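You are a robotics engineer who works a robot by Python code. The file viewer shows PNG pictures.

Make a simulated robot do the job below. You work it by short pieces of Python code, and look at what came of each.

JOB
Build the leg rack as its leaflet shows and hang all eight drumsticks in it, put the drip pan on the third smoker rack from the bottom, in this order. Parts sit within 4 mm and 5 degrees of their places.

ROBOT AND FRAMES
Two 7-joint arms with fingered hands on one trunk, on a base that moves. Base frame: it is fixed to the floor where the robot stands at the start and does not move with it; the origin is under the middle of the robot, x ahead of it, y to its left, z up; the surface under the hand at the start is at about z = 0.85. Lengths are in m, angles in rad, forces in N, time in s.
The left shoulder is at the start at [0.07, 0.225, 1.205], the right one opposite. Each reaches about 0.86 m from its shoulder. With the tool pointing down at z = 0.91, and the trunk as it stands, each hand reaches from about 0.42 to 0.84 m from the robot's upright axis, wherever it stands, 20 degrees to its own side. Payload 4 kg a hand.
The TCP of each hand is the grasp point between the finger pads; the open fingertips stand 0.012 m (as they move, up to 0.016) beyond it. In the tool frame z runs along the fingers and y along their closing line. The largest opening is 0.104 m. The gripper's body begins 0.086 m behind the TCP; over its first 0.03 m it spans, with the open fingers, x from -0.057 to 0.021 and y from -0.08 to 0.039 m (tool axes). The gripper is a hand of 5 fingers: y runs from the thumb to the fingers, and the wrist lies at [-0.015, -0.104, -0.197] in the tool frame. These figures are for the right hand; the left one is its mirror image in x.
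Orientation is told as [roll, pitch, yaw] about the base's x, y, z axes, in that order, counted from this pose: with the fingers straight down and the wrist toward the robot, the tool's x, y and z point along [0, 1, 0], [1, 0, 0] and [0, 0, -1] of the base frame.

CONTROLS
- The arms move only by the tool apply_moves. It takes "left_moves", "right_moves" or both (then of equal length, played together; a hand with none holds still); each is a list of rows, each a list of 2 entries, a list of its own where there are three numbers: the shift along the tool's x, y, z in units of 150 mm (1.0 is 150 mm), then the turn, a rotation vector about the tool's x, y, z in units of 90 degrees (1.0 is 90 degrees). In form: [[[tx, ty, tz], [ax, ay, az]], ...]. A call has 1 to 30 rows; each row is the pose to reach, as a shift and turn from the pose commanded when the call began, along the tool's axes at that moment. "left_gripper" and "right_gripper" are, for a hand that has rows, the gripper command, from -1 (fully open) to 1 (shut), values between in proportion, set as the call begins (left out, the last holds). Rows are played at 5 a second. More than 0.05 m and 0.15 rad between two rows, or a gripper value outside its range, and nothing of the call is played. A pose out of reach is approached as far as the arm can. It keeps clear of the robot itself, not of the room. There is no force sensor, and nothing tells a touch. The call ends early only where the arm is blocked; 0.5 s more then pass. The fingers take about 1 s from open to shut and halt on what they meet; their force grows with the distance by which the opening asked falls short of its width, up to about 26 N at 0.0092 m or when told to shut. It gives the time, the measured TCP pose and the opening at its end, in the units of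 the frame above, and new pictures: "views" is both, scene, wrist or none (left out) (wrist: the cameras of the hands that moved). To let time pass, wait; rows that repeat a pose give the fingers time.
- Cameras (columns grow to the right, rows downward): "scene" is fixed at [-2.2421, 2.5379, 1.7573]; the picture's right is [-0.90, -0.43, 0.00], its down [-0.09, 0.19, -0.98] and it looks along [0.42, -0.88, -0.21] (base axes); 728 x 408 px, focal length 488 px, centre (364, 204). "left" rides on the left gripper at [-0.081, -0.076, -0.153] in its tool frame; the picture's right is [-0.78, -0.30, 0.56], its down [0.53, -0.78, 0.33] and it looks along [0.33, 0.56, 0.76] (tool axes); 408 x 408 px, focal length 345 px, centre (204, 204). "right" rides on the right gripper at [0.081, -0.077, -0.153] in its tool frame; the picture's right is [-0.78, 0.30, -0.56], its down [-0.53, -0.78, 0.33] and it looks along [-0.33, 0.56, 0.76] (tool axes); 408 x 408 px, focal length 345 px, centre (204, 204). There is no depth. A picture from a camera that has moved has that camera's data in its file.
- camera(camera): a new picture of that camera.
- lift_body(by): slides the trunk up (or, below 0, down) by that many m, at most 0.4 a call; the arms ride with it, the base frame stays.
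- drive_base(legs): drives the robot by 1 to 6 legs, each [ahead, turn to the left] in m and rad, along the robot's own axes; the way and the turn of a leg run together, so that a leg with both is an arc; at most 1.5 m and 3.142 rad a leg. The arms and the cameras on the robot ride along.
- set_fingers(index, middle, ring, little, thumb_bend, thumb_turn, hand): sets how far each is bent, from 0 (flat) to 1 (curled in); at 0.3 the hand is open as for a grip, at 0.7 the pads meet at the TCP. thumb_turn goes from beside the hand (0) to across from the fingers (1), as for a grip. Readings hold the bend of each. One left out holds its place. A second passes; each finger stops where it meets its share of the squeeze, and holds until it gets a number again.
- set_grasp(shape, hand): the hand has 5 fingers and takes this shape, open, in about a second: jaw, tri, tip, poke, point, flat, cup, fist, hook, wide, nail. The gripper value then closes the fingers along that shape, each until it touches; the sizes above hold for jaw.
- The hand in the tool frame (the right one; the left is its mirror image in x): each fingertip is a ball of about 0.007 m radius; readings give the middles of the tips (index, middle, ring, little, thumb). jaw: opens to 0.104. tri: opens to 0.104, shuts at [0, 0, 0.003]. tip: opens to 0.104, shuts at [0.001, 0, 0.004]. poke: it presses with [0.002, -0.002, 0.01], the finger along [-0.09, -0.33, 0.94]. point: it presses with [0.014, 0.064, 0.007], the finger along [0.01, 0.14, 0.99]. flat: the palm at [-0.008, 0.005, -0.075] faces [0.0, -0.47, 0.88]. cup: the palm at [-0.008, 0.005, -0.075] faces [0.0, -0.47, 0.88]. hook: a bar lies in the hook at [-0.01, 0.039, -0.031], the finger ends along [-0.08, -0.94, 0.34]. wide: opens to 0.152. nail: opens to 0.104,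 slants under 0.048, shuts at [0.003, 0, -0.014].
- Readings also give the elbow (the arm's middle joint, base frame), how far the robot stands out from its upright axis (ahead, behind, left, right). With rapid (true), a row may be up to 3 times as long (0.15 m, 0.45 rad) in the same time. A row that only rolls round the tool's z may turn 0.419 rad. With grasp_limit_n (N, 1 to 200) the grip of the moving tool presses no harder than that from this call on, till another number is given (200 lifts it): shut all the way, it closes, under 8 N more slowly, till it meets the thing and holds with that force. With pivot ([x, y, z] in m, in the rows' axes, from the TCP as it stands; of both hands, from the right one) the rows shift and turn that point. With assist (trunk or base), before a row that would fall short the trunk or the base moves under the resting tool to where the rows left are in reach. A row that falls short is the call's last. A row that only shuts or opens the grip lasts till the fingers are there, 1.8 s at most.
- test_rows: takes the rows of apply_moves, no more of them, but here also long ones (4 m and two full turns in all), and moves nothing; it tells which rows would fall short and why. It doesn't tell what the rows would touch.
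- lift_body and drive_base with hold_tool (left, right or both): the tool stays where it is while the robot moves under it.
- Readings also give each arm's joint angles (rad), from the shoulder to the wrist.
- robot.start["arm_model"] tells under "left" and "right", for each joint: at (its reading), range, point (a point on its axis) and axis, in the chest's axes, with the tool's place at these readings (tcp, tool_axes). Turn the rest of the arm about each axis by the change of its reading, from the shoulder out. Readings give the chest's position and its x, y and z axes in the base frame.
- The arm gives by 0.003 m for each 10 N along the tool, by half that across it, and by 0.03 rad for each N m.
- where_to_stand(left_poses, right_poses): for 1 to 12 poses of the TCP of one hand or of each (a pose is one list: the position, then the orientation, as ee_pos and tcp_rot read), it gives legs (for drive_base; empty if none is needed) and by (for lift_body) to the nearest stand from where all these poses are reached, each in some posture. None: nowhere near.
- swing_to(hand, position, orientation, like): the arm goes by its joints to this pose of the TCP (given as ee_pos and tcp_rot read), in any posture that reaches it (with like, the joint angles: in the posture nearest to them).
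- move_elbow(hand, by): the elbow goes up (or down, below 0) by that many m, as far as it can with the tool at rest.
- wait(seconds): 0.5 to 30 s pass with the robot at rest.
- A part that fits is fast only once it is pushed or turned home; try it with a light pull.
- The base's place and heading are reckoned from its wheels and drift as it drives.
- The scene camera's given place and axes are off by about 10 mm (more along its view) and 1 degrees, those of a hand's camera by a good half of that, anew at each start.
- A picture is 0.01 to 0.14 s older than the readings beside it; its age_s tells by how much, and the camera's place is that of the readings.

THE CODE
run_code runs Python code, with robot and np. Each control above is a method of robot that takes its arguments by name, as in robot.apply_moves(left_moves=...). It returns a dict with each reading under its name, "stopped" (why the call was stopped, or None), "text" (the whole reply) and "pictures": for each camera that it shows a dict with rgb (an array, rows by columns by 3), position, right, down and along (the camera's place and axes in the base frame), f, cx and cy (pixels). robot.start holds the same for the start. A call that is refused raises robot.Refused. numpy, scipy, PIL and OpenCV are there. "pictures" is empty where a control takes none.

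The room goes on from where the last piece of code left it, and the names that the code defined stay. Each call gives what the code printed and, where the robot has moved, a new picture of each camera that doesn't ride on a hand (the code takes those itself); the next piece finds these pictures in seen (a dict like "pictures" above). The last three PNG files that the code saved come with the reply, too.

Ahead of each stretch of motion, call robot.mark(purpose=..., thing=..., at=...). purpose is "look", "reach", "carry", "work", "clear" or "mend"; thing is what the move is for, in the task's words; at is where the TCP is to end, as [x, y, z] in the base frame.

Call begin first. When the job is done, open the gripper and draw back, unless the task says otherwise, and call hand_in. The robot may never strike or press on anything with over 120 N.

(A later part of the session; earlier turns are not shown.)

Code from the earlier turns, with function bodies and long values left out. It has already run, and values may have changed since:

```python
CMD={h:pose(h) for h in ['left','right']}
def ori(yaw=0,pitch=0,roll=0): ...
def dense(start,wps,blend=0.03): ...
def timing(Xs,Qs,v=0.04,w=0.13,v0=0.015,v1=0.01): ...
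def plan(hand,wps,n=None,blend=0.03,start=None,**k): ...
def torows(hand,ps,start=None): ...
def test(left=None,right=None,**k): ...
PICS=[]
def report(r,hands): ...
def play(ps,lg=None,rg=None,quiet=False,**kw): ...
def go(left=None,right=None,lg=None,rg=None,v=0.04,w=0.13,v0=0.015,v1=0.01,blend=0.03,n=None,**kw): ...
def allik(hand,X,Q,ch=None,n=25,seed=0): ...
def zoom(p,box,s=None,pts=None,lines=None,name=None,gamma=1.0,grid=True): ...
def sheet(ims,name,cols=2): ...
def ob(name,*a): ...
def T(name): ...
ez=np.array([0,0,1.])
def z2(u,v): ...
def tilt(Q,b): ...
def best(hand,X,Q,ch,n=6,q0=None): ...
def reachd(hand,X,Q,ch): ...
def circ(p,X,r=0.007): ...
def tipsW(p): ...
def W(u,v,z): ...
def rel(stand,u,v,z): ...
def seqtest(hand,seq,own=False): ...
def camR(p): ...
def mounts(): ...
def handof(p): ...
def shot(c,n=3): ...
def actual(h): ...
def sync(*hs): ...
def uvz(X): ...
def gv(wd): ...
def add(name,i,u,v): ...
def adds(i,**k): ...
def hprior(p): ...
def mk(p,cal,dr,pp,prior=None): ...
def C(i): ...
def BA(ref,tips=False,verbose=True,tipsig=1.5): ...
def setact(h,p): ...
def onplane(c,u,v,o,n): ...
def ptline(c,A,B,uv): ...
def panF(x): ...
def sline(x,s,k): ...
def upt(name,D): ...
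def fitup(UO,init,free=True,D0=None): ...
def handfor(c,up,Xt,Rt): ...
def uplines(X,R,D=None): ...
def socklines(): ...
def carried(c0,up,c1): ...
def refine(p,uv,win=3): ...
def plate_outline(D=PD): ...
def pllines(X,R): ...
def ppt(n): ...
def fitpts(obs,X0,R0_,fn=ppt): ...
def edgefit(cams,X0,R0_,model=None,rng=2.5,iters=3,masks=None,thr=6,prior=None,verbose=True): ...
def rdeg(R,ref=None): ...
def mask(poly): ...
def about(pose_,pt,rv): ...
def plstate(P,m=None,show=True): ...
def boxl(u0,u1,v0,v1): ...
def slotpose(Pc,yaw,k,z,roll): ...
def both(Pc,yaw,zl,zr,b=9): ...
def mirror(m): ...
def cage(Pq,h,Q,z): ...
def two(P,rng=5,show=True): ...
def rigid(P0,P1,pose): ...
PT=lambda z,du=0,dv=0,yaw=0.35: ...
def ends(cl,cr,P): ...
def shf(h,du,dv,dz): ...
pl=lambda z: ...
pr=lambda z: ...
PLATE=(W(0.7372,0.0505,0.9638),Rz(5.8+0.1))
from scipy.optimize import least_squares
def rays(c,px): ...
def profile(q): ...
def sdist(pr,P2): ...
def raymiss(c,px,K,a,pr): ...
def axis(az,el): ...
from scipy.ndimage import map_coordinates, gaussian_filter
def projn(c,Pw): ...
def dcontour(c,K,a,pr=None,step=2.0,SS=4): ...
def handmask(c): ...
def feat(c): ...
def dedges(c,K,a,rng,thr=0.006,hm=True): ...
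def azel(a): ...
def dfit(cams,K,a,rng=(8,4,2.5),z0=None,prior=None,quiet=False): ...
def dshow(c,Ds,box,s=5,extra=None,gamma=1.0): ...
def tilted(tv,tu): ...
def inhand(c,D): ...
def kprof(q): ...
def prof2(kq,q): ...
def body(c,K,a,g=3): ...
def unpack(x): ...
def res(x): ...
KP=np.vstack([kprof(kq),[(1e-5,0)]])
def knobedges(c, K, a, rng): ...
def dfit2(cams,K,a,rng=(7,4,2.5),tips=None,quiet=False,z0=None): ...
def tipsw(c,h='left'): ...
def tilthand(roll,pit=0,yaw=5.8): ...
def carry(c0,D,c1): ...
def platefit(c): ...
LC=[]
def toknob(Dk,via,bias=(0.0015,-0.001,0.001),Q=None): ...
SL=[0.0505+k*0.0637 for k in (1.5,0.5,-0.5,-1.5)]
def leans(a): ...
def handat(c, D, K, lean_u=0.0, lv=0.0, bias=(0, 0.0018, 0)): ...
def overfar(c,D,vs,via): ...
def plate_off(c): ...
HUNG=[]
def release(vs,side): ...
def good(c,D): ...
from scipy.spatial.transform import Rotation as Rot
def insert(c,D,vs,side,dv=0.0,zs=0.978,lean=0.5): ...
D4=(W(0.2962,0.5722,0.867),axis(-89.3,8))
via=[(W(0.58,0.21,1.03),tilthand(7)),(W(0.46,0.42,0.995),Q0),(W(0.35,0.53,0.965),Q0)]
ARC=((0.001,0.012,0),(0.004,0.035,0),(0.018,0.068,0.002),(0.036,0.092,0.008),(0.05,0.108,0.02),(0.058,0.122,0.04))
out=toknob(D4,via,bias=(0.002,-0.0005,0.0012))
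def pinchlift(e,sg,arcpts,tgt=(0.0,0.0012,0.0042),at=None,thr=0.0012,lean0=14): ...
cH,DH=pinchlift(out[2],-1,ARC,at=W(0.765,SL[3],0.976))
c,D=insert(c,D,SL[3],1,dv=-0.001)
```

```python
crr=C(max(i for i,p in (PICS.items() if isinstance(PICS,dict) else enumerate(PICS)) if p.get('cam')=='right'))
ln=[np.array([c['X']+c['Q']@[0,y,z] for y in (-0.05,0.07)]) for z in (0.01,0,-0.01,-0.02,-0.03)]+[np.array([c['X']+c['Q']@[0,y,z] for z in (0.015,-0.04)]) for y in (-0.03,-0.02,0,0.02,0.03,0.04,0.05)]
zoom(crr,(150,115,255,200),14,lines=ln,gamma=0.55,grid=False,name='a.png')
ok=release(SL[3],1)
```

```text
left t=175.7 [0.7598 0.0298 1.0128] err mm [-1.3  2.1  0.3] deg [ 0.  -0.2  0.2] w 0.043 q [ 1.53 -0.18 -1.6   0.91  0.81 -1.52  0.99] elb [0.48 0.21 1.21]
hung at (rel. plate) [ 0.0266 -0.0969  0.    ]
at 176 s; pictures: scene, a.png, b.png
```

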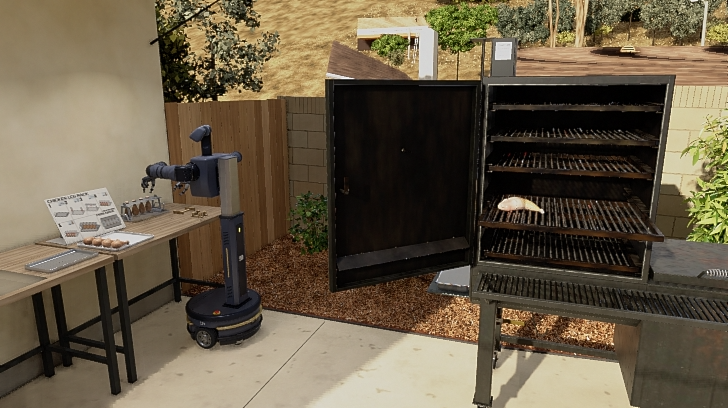

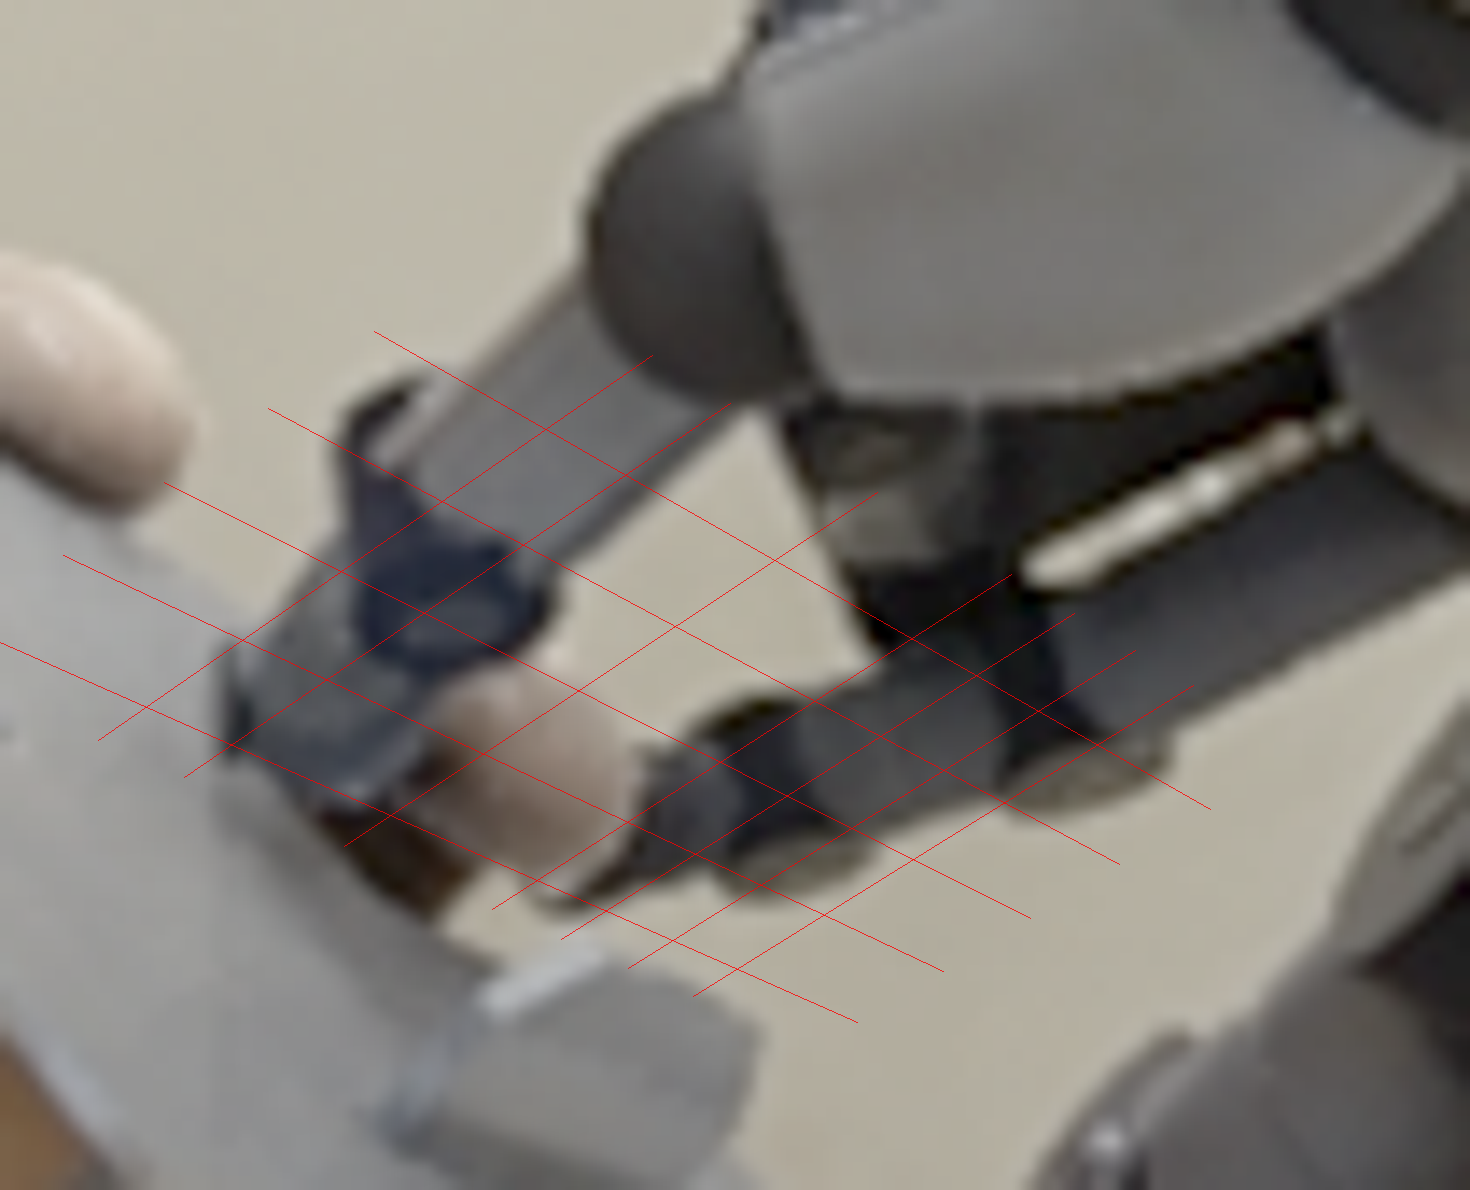

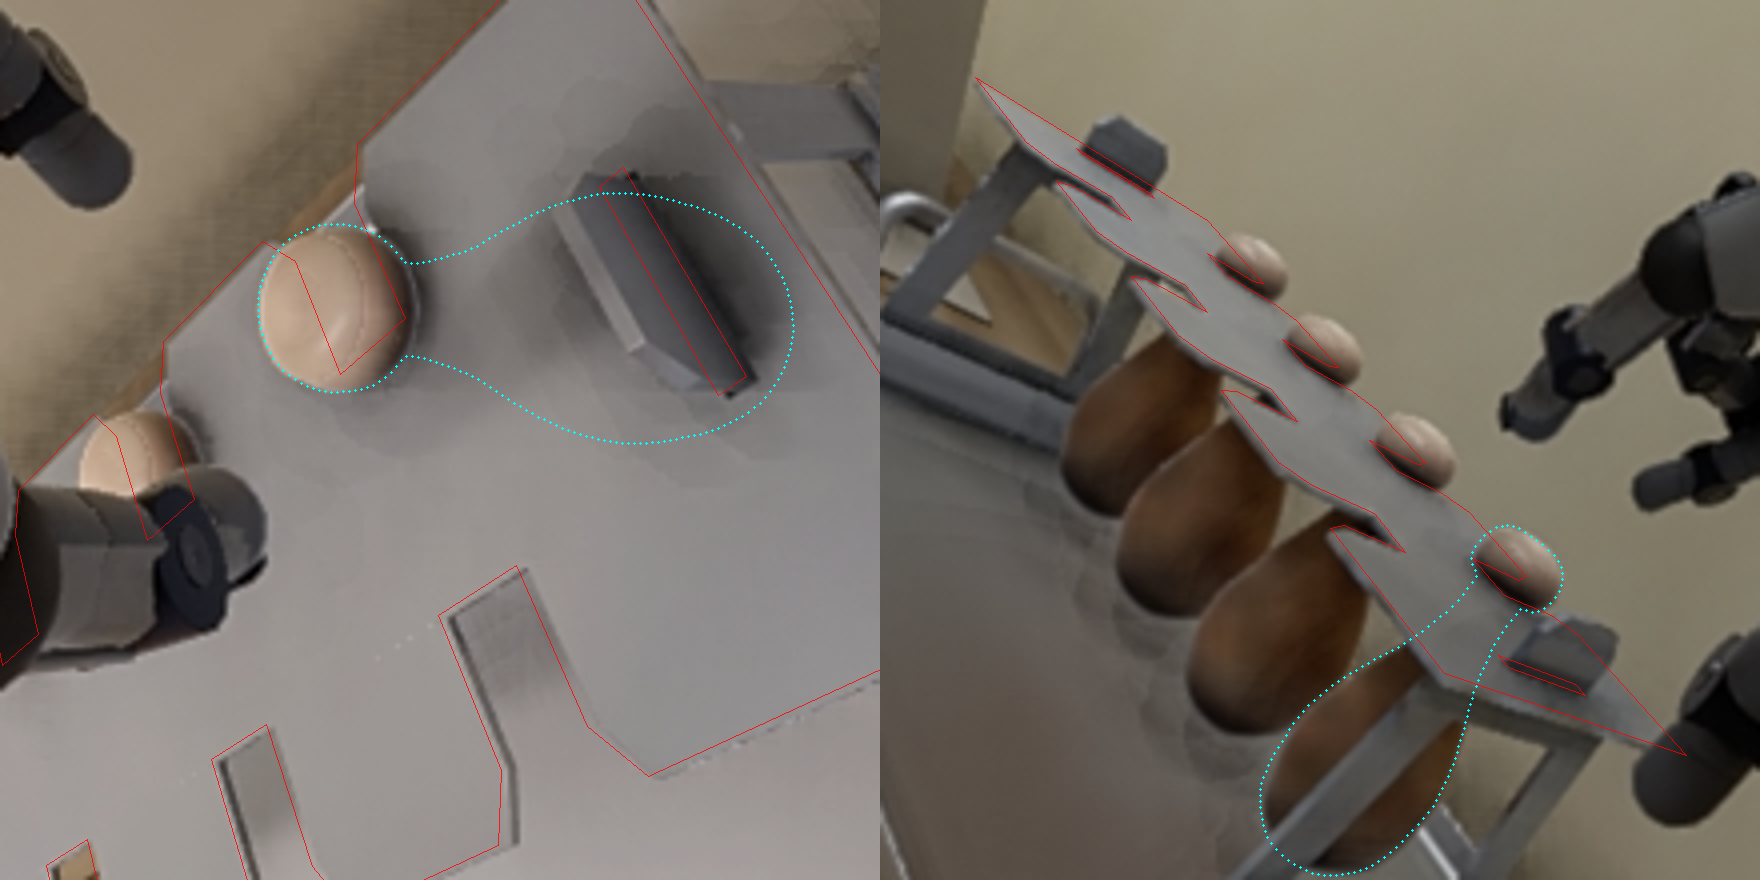

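```python
def kfit(c,K,a,rng=(7,4,2.5,2)):
    for g in rng:
        kn=knobedges(c,K,a,g)
        f=least_squares(lambda x:np.r_[raymiss(c,kn,K+W(x[0],x[1],0)*0.001,a,KP)*1000,0.02*x],[0,0],loss='soft_l1',f_scale=0.4);K=K+W(f.x[0],f.x[1],0)*0.001
    print('knob n',len(kn),'med %.2f'%np.median(np.abs(f.fun)),uvz(K));return K,a
QLc=tilthand(7)
def toknobL(Dk,via,bias=(0.002,-0.0008,0.001)):
    Q=QLc;G=Dk[0]-0.0045*Dk[1]-Q@np.array([0,0,0.0035])+W(*bias)
    robot.mark(purpose='reach',thing='drumstick',at=[float(x) for x in G])
    wl=via+[(G+W(0.0,-0.025,0.07),Q),(G+W(0,-0.002,0.025),Q),(G,Q)]
    t=test(left=wl)
    if 'every row' not in t: print(t);return None
    r=go(left=wl,lg=gv(0.044),v=0.042,v1=0.006,blend=0.025)
    c=C(shot('left'));Dn=kfit(c,*Dk)
    e=c['Q'].T@(Dn[0]-0.0045*Dn[1]-c['X']);print('pinch in tool',np.round(e,4))
    sheet([dshow(c,[Dn],(100,160,300,360),5,gamma=0.7)],'a.png',1)
    return c,Dn,e
out=toknobL(LC[0],[(W(0.58,0.20,1.03),tilthand(12)),(W(0.52,0.42,0.995),QLc)])
```

```text
left t=180.9 [0.444  0.6813 0.8702] err mm [-3.5  2.7 -0.8] deg [ 0.3 -0.3  0.3] w 0.043 q [ 1.18  1.7  -1.74  1.58  1.58 -0.36 -0.15] elb [0.09 0.58 1.23]
knob n 82 med 0.15 [0.5118 0.6361 0.8671]
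pinch in tool [-0.0007  0.0008  0.0035]
at 181 s; pictures: scene, a.png
```

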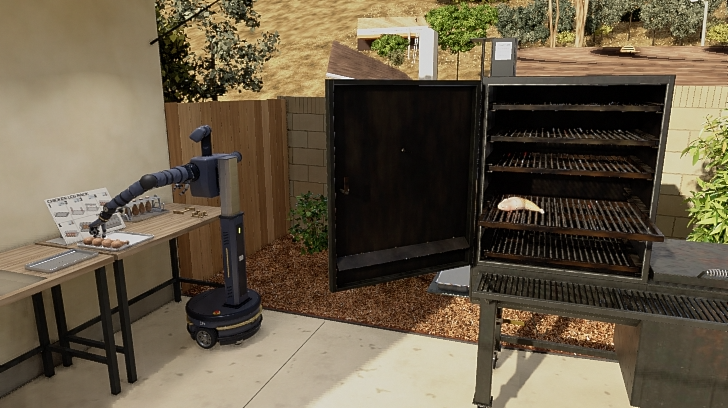

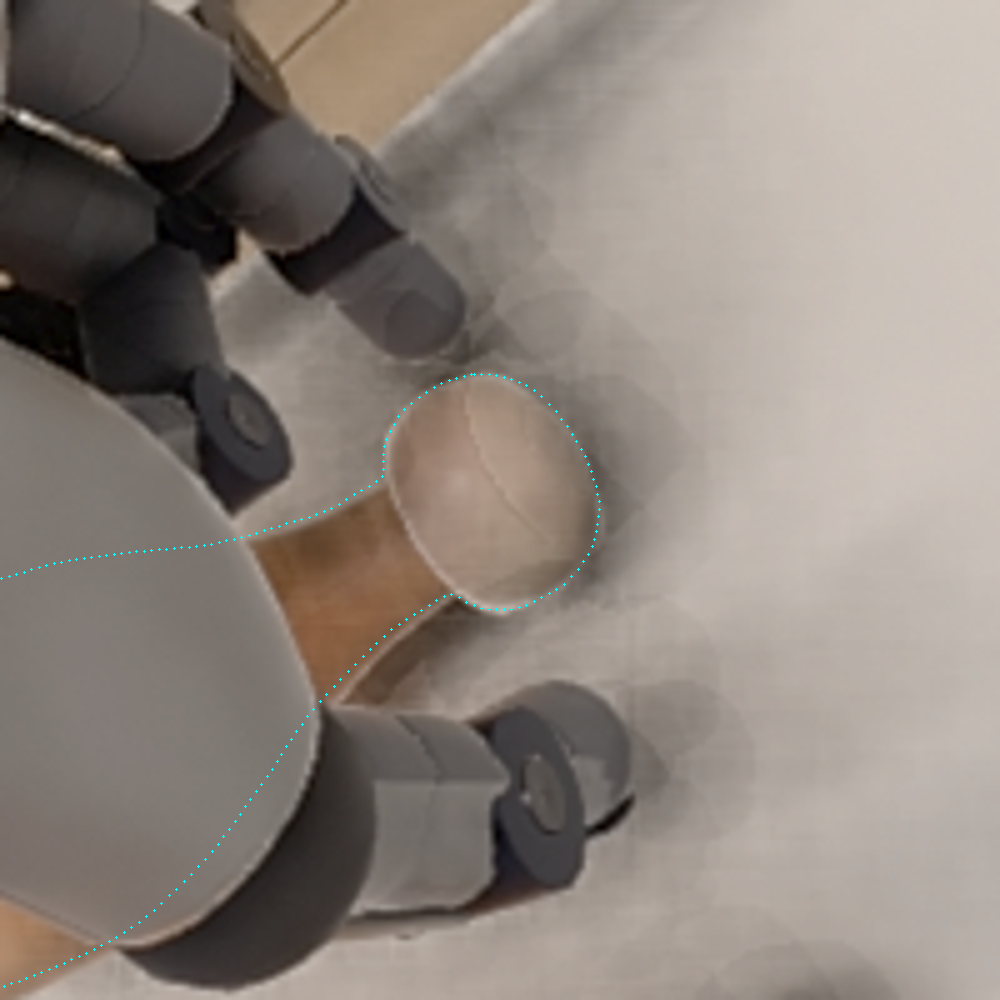

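```python
ARCL=((0.001,0.012,0),(0.004,0.035,0),(0.018,0.068,0),(0.036,0.092,0),(0.043,0.108,0),(0.036,0.125,0))
cH,DH=pinchlift(out[2],1,ARCL,at=W(0.709,SL[0],0.976),lean0=15)
```

```text
left t=182.6 [0.4442 0.6813 0.8702] err mm [-3.3  2.7 -0.8] deg [ 0.3 -0.3  0.3] w 0.0205 q [ 1.18  1.7  -1.74  1.58  1.58 -0.36 -0.15] elb [0.09 0.58 1.23]
left t=184.6 [0.4402 0.7155 0.9963] err mm [-3.7  1.1  0.3] deg [ 0.3 -0.3  0.3] w 0.0197 q [ 1.34  1.81 -1.5   1.56  1.7  -0.76 -0.33] elb [0.06 0.57 1.24]
drum n [(17, 41)] med 0.34 under [0.5088 0.668  0.9905] az,el [102.1 -72.3]
tips (s,rho) mm [(np.float64(-2.8), np.float64(16.8)), (np.float64(-0.9), np.float64(17.3))] lat 0.4 lean u,v [-3.8 17.3] under-TCP [-0.0026  0.0018 -0.0055] low 0.8901
at 185 s; pictures: scene, b.png
```

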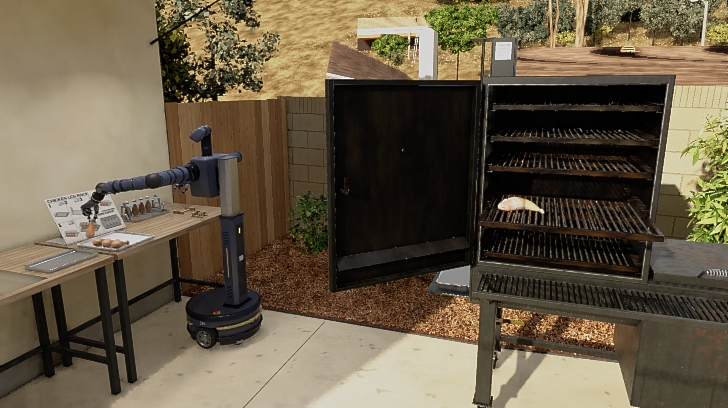

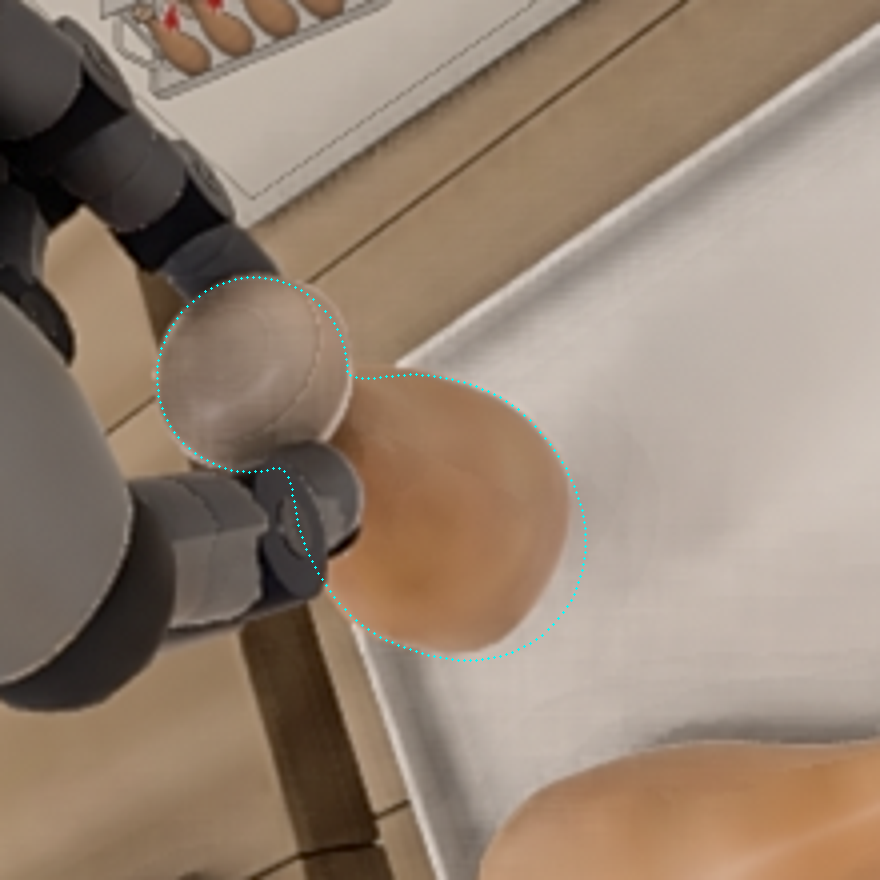

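```python
def overnear(c,D,vs,via,lv=0.0):
    end=handat(c,D,W(0.660,vs,0.990),0.0,lv);pre=handat(c,D,W(0.60,vs+0.03,1.003),0.0,lv)
    from scipy.spatial.transform import Slerp
    sl=Slerp([0,1],Rot.from_matrix([CMD['left'][1],end[1]]))
    wl=[(X,sl((i+1)/(len(via)+0.5)).as_matrix()) for i,X in enumerate(via)]+[pre,end]
    t=test(left=wl)
    if 'every row' not in t: print(t);return None,None
    r=go(left=wl,v=0.036,v0=0.012,v1=0.008,blend=0.03)
    c1=C(shot('left'));cr=C(shot('right'))
    D1=carry(c,D,c1);D1=dfit2([c1,cr],*D1,rng=(6,3,2),tips=tipsw(c1));inhand(c1,D1)
    sheet([dshow(c1,[D1],(130,170,350,390),4,gamma=0.8,extra=pllines(*PLATE)),dshow(cr,[D1],(0,0,220,220),4,extra=pllines(*PLATE))],'a.png',2)
    return c1,D1
c,D=overnear(cH,DH,SL[0],[W(0.515,0.48,1.008),W(0.54,0.29,1.01)])
```

```text
left t=189.0 [0.6426 0.2135 0.9953] err mm [-1.7  3.2 -0.6] deg [ 0.2 -0.1  0.4] w 0.0195 q [ 1.37  0.84 -1.49  2.01  0.79 -1.17  1.35] elb [0.35 0.51 1.18]
drum n [(12, 43), (12, 20)] med 0.36 under [0.6588 0.1451 0.99  ] az,el [ 97.1 -86.5]
tips (s,rho) mm [(np.float64(-2.7), np.float64(16.8)), (np.float64(-0.5), np.float64(17.2))] lat -0.3 lean u,v [-0.4  3.5] under-TCP [-0.0023 -0.0006 -0.0057] low 0.8859
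at 189 s; pictures: scene, a.png
```

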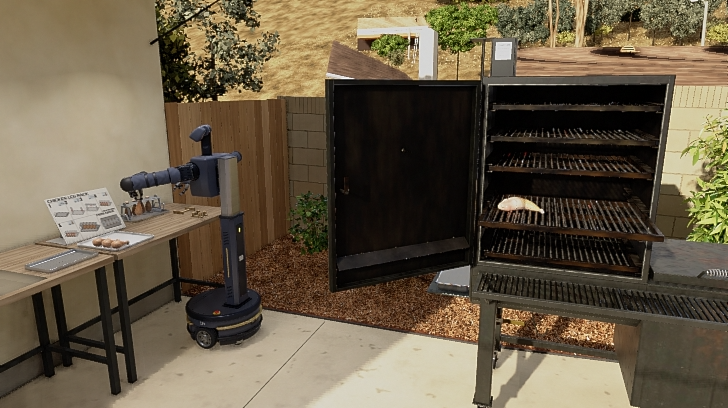

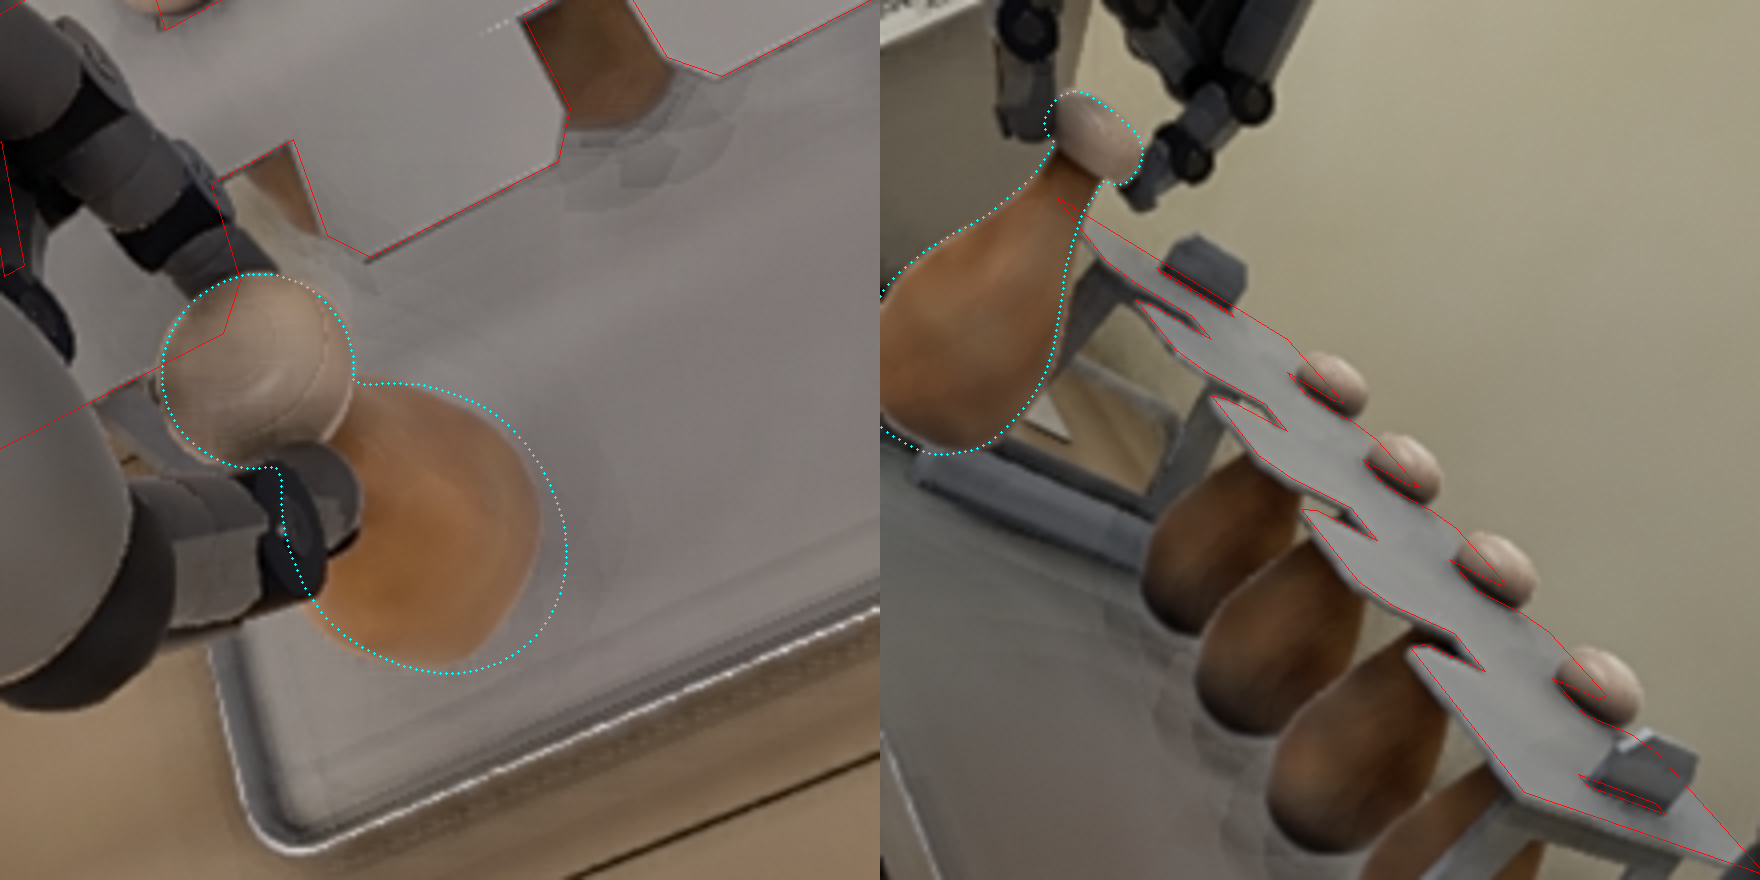

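```python
c,D=insert(c,D,SL[0],-1,dv=-0.0005,zs=0.9785,lean=-1.0)
```

```text
left t=190.9 [0.6919 0.2186 0.9771] err mm [-2.8  2.3  0.1] deg [0.1 0.  0.5] w 0.0194 q [ 1.32  0.8  -1.47  1.82  0.79 -1.    1.27] elb [0.36 0.49 1.17]
knob rel. plate [-0.0284  0.0955  0.0072] slot 0.0956 [array([0.7256, 0.1463, 0.974 ]), array([0.6907, 0.146 , 0.9716])]
at 191 s; pictures: scene, a.png
```

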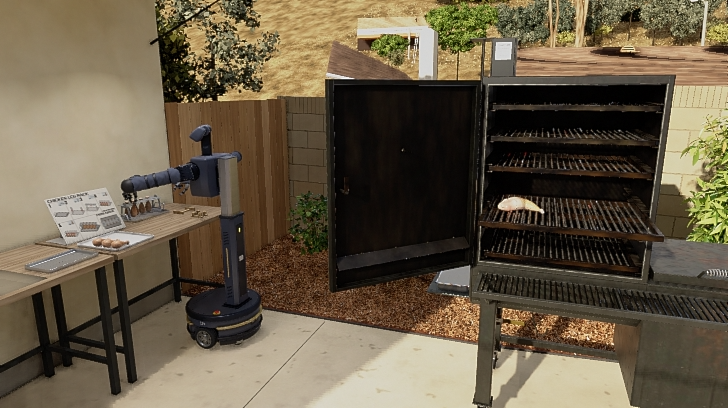

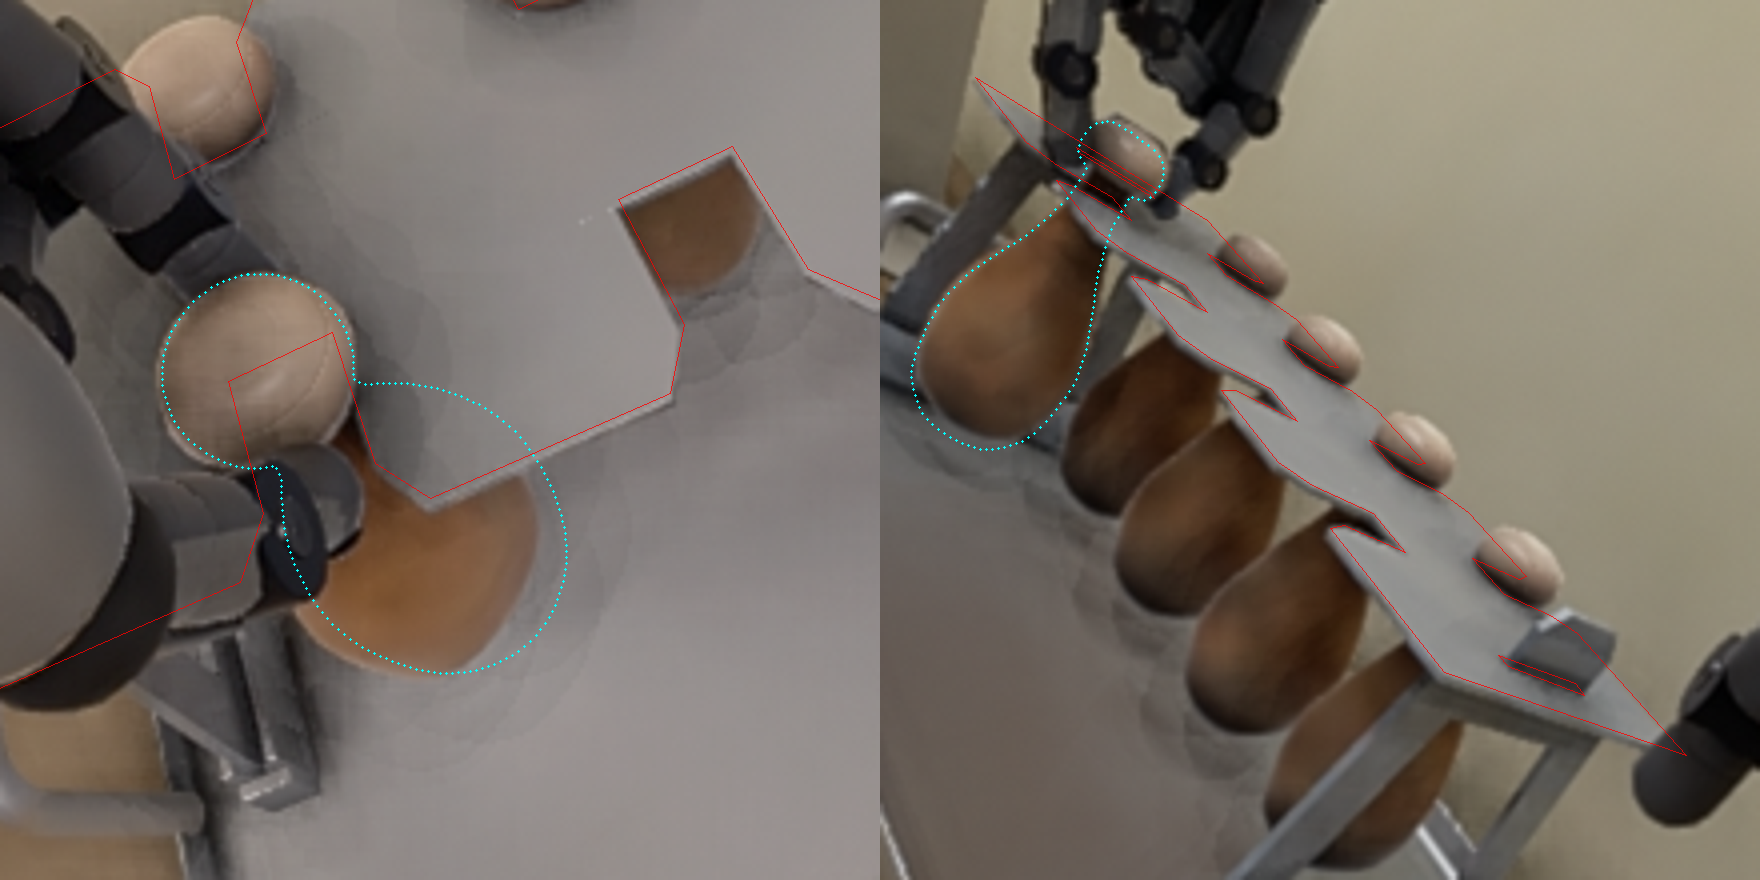

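```python
def releaseN(vs):
    X,Q=CMD['left'];side=-1
    robot.mark(purpose='clear',thing='drumstick',at=[float(x) for x in X+W(-0.008,0,0.036)])
    r=play({'left':[(X+W(0,0,-0.0015),Q),(X+W(-0.0005,0,-0.0015),Q),(X+W(-0.001,0,0.003),Q),(X+W(-0.001,0,0.016),Q),(X+W(-0.008,0,0.036),Q)]},lg=gv(0.037))
    c=C(shot('left'));cr=C(shot('right'))
    K,_=kfit(c,W(0.7372+side*0.029,vs,0.9638),-ez)
    print('hung at (rel. plate)',np.round(uvz(K-PLATE[0]),4))
    sheet([dshow(c,[(K,-ez)],(160,120,380,340),4,gamma=0.8,extra=pllines(*PLATE)),dshow(cr,[(K,-ez)],(20,30,240,250),4,extra=pllines(*PLATE))],'b.png',2)
    HUNG.append(K);return abs(abs(uvz(K-PLATE[0])[0])-0.03)<0.004
ok=releaseN(SL[0])
if ok: out=toknobL(LC[1],[(W(0.56,0.25,1.02),tilthand(-5)),(W(0.47,0.45,0.99),tilthand(4))])
```

```text
left t=192.3 [0.6842 0.2171 1.0131] err mm [-2.5  1.7  0.1] deg [0.3 0.  0.5] w 0.0375 q [ 1.39  0.82 -1.45  1.87  0.85 -1.07  1.27] elb [0.36 0.5  1.19]
knob n 66 med 0.75 [0.7079 0.1467 0.9638]
hung at (rel. plate) [-0.0293  0.0962  0.    ]
left t=196.4 [0.3734 0.6714 0.8712] err mm [-2.9  1.2  0.2] deg [-0.1  0.   0.3] w 0.0427 q [ 1.25  1.88 -1.86  1.72  1.63 -0.3  -0.26] elb [0.03 0.56 1.25]
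knob n 82 med 0.13 [0.4397 0.6354 0.8671]
pinch in tool [ 0.0011 -0.      0.0054]
at 196 s; pictures: scene, b.png, a.png
```

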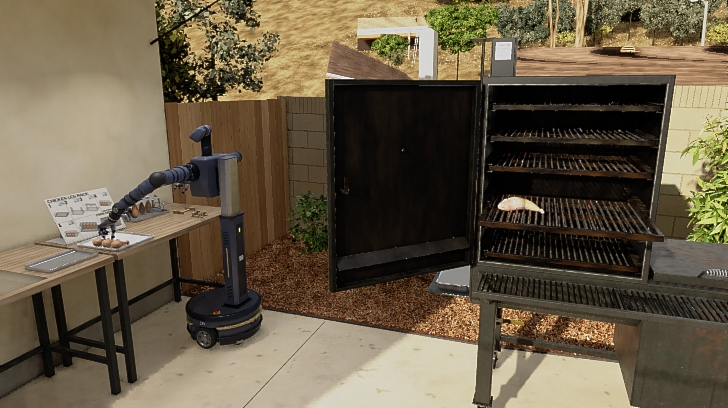

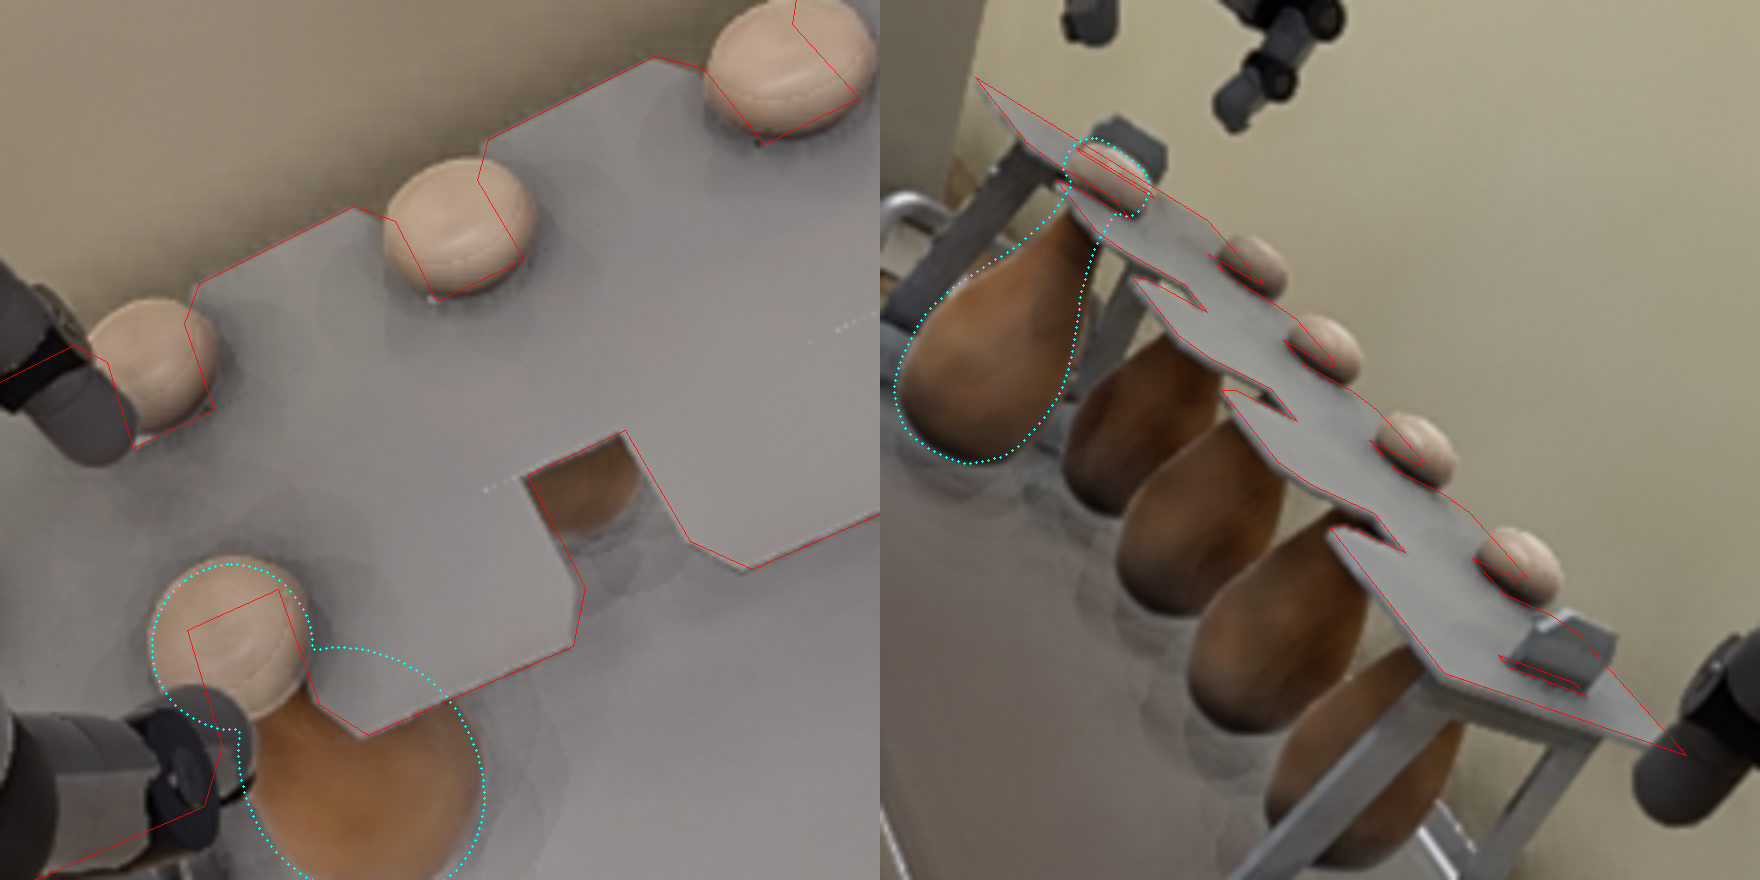

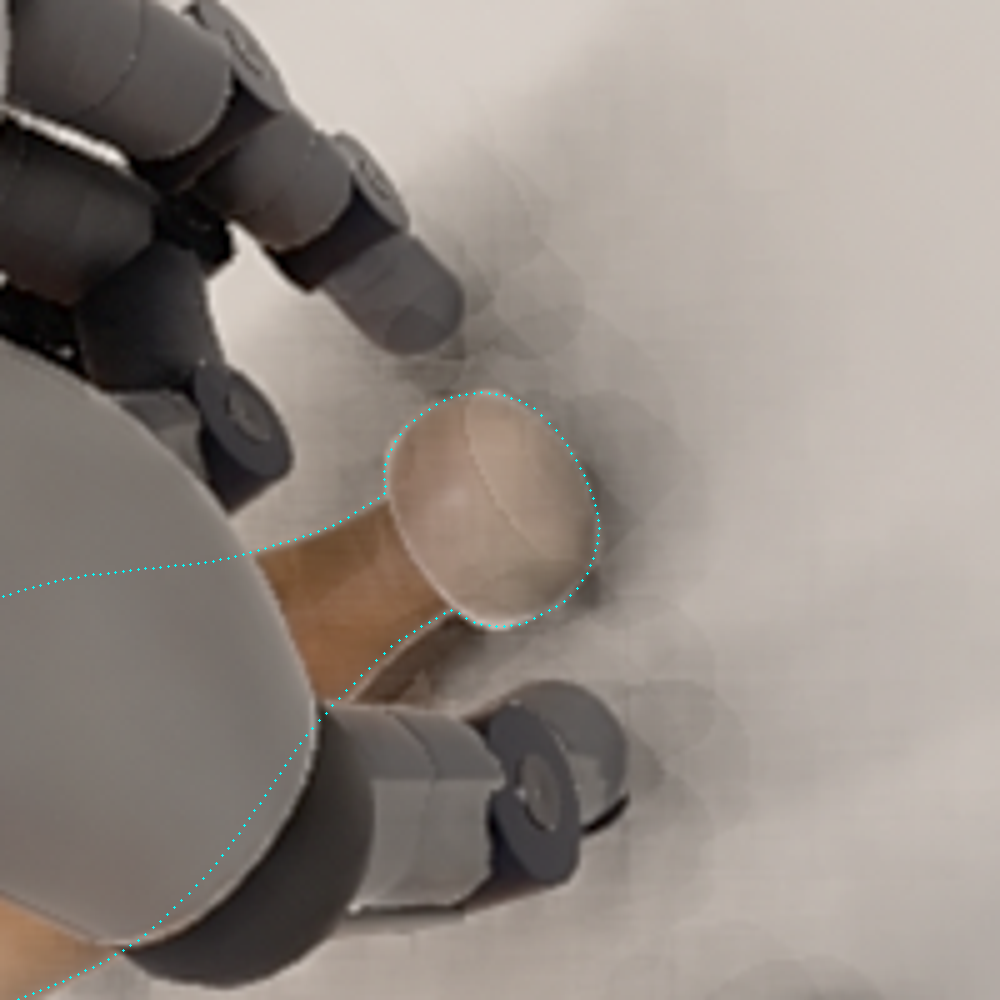

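```python
cH,DH=pinchlift(out[2],1,ARCL,at=W(0.709,SL[1],0.976),lean0=18)
if cH is not None and good(cH,DH):
    c,D=overnear(cH,DH,SL[1],[W(0.48,0.47,1.008),W(0.54,0.26,1.01)],lv=-1.5)
```

```text
left t=198.1 [0.3736 0.6715 0.8713] err mm [-2.7  1.3  0.3] deg [-0.2 -0.1  0.4] w 0.0218 q [ 1.25  1.88 -1.86  1.72  1.63 -0.3  -0.26] elb [0.03 0.56 1.25]
left t=200.2 [0.3688 0.707  0.9947] err mm [-3.8  1.  -1.3] deg [-0.2 -0.1  0.4] w 0.021 q [ 1.32  2.01 -1.53  1.7   1.8  -0.72 -0.43] elb [-0.    0.54  1.25]
drum n [(22, 22)] med 0.48 under [0.4412 0.6695 0.986 ] az,el [121.5 -78.8]
tips (s,rho) mm [(np.float64(-6.1), np.float64(14.4)), (np.float64(-3.6), np.float64(21.1))] lat 4.5 lean u,v [-5.9  9.6] under-TCP [ 0.0017  0.0049 -0.0086] low 0.8837
left t=204.9 [0.6443 0.1457 0.999 ] err mm [-1.8  2.2 -0.2] deg [0.2 0.1 0.2] w 0.0209 q [ 1.33  0.59 -1.41  1.98  0.68 -1.44  1.39] elb [0.4  0.45 1.16]
drum n [(18, 16), (14, 22)] med 0.42 under [0.6612 0.0805 0.9906] az,el [138.2 -89.2]
tips (s,rho) mm [(np.float64(-6.6), np.float64(12.2)), (np.float64(-3.9), np.float64(23.4))] lat 3.0 lean u,v [-0.6  0.5] under-TCP [ 0.0046  0.0023 -0.0095] low 0.8863
at 205 s; pictures: scene, b.png, a.png
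```

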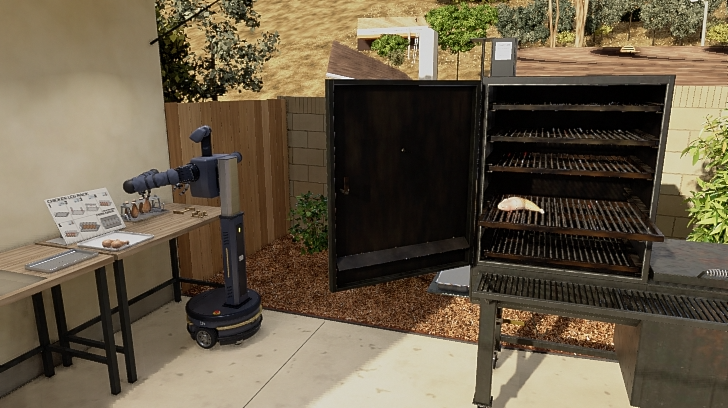

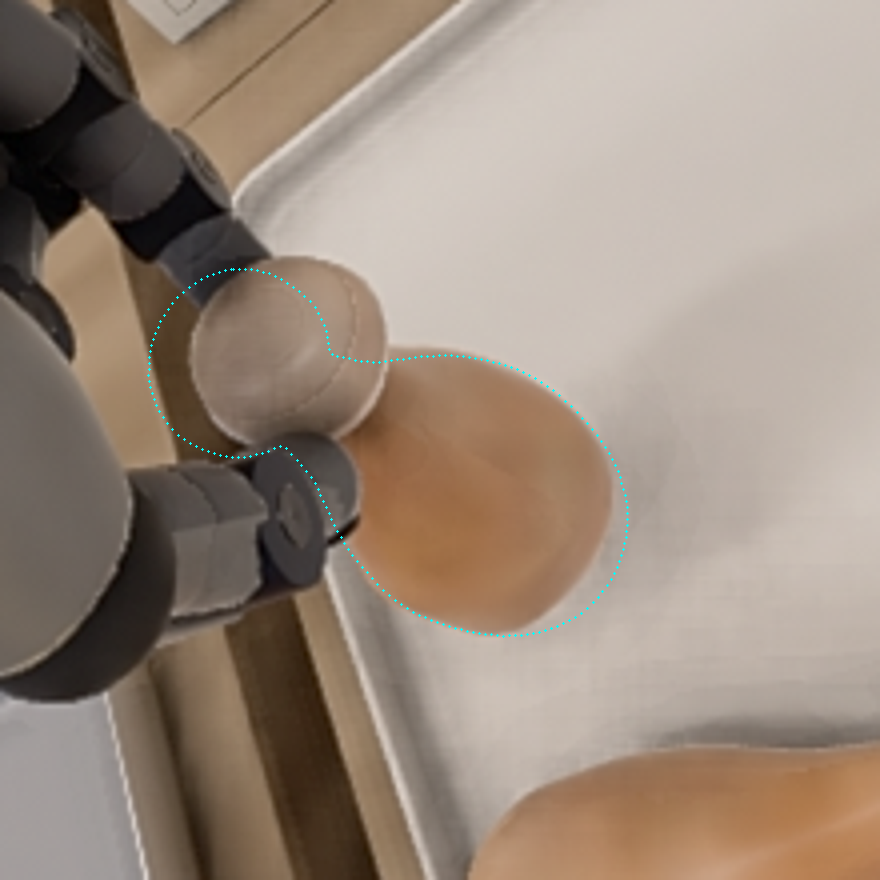

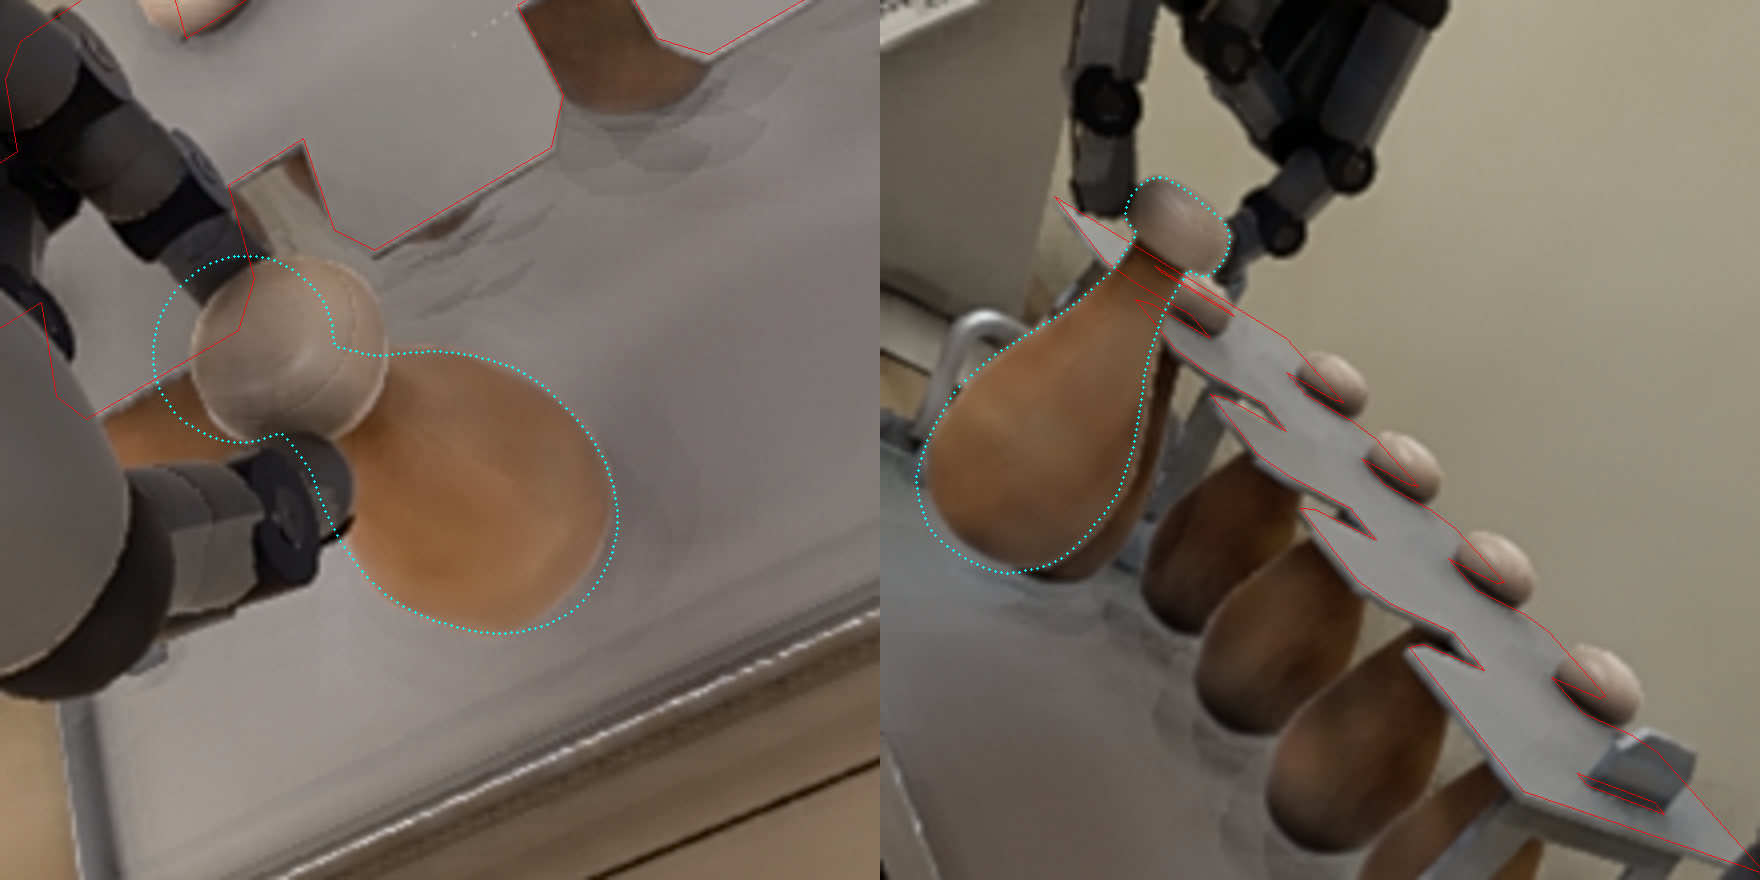

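```python
def lastpic(cam): return C(max(i for i,p in (PICS.items() if isinstance(PICS,dict) else enumerate(PICS)) if p.get('cam')==cam))
def knobinit(c,a,y=-0.001):
    # knob outline's best place in the picture, on the plane between the two tips
    im=gaussian_filter(c['rgb'].astype(float),(0.8,0.8,0));gx=np.gradient(im,axis=1);gy=np.gradient(im,axis=0)
    K0=c['X']+c['Q']@[0,y,0.007];p,n=dcontour(c,K0,a,pr=KP,step=1.5);best=(-1,)
    for dx in np.arange(-16,16.1,1):
        for dy in np.arange(-16,16.1,1):
            q=np.round(p+[dx,dy]-0.5).astype(int)
            g=np.linalg.norm(gx[q[:,1],q[:,0]]*n[:,:1]+gy[q[:,1],q[:,0]]*n[:,1:],axis=1)
            s=np.minimum(g,12).mean()
            if s>best[0]:best=(s,dx,dy)
    px=projn(c,K0)[0]+best[1:];d=rays(c,px)[0];nn=c['Q'][:,1]
    return c['position']+d*((K0-c['position'])@nn)/(d@nn)
c=lastpic('left');cr=lastpic('right');tp=tipsw(c)
K=knobinit(c,-ez,y=(np.mean(tp,0)-c['X'])@c['Q'][:,1]);print(uvz(K-c['X']))
D=dfit2([c,cr],K,tilted(5,0),rng=(4,3,2),tips=tp);inhand(c,D)
sheet([dshow(c,[D],(130,170,350,390),4,gamma=0.8,extra=pllines(*PLATE)),dshow(cr,[D],(0,0,220,220),4,extra=pllines(*PLATE))],'a.png',2)
```

```text
[-0.0009 -0.0064 -0.0066]
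drum n [(16, 41), (13, 23)] med 0.50 under [0.6566 0.0733 0.9915] az,el [ 72.  -85.4]
tips (s,rho) mm [(np.float64(-4.8), np.float64(16.9)), (np.float64(-3.2), np.float64(19.2))] lat -4.4 lean u,v [1.4 4.4] under-TCP [-0.     -0.005  -0.0085] low 0.8876
at 205 s; pictures: a.png
```

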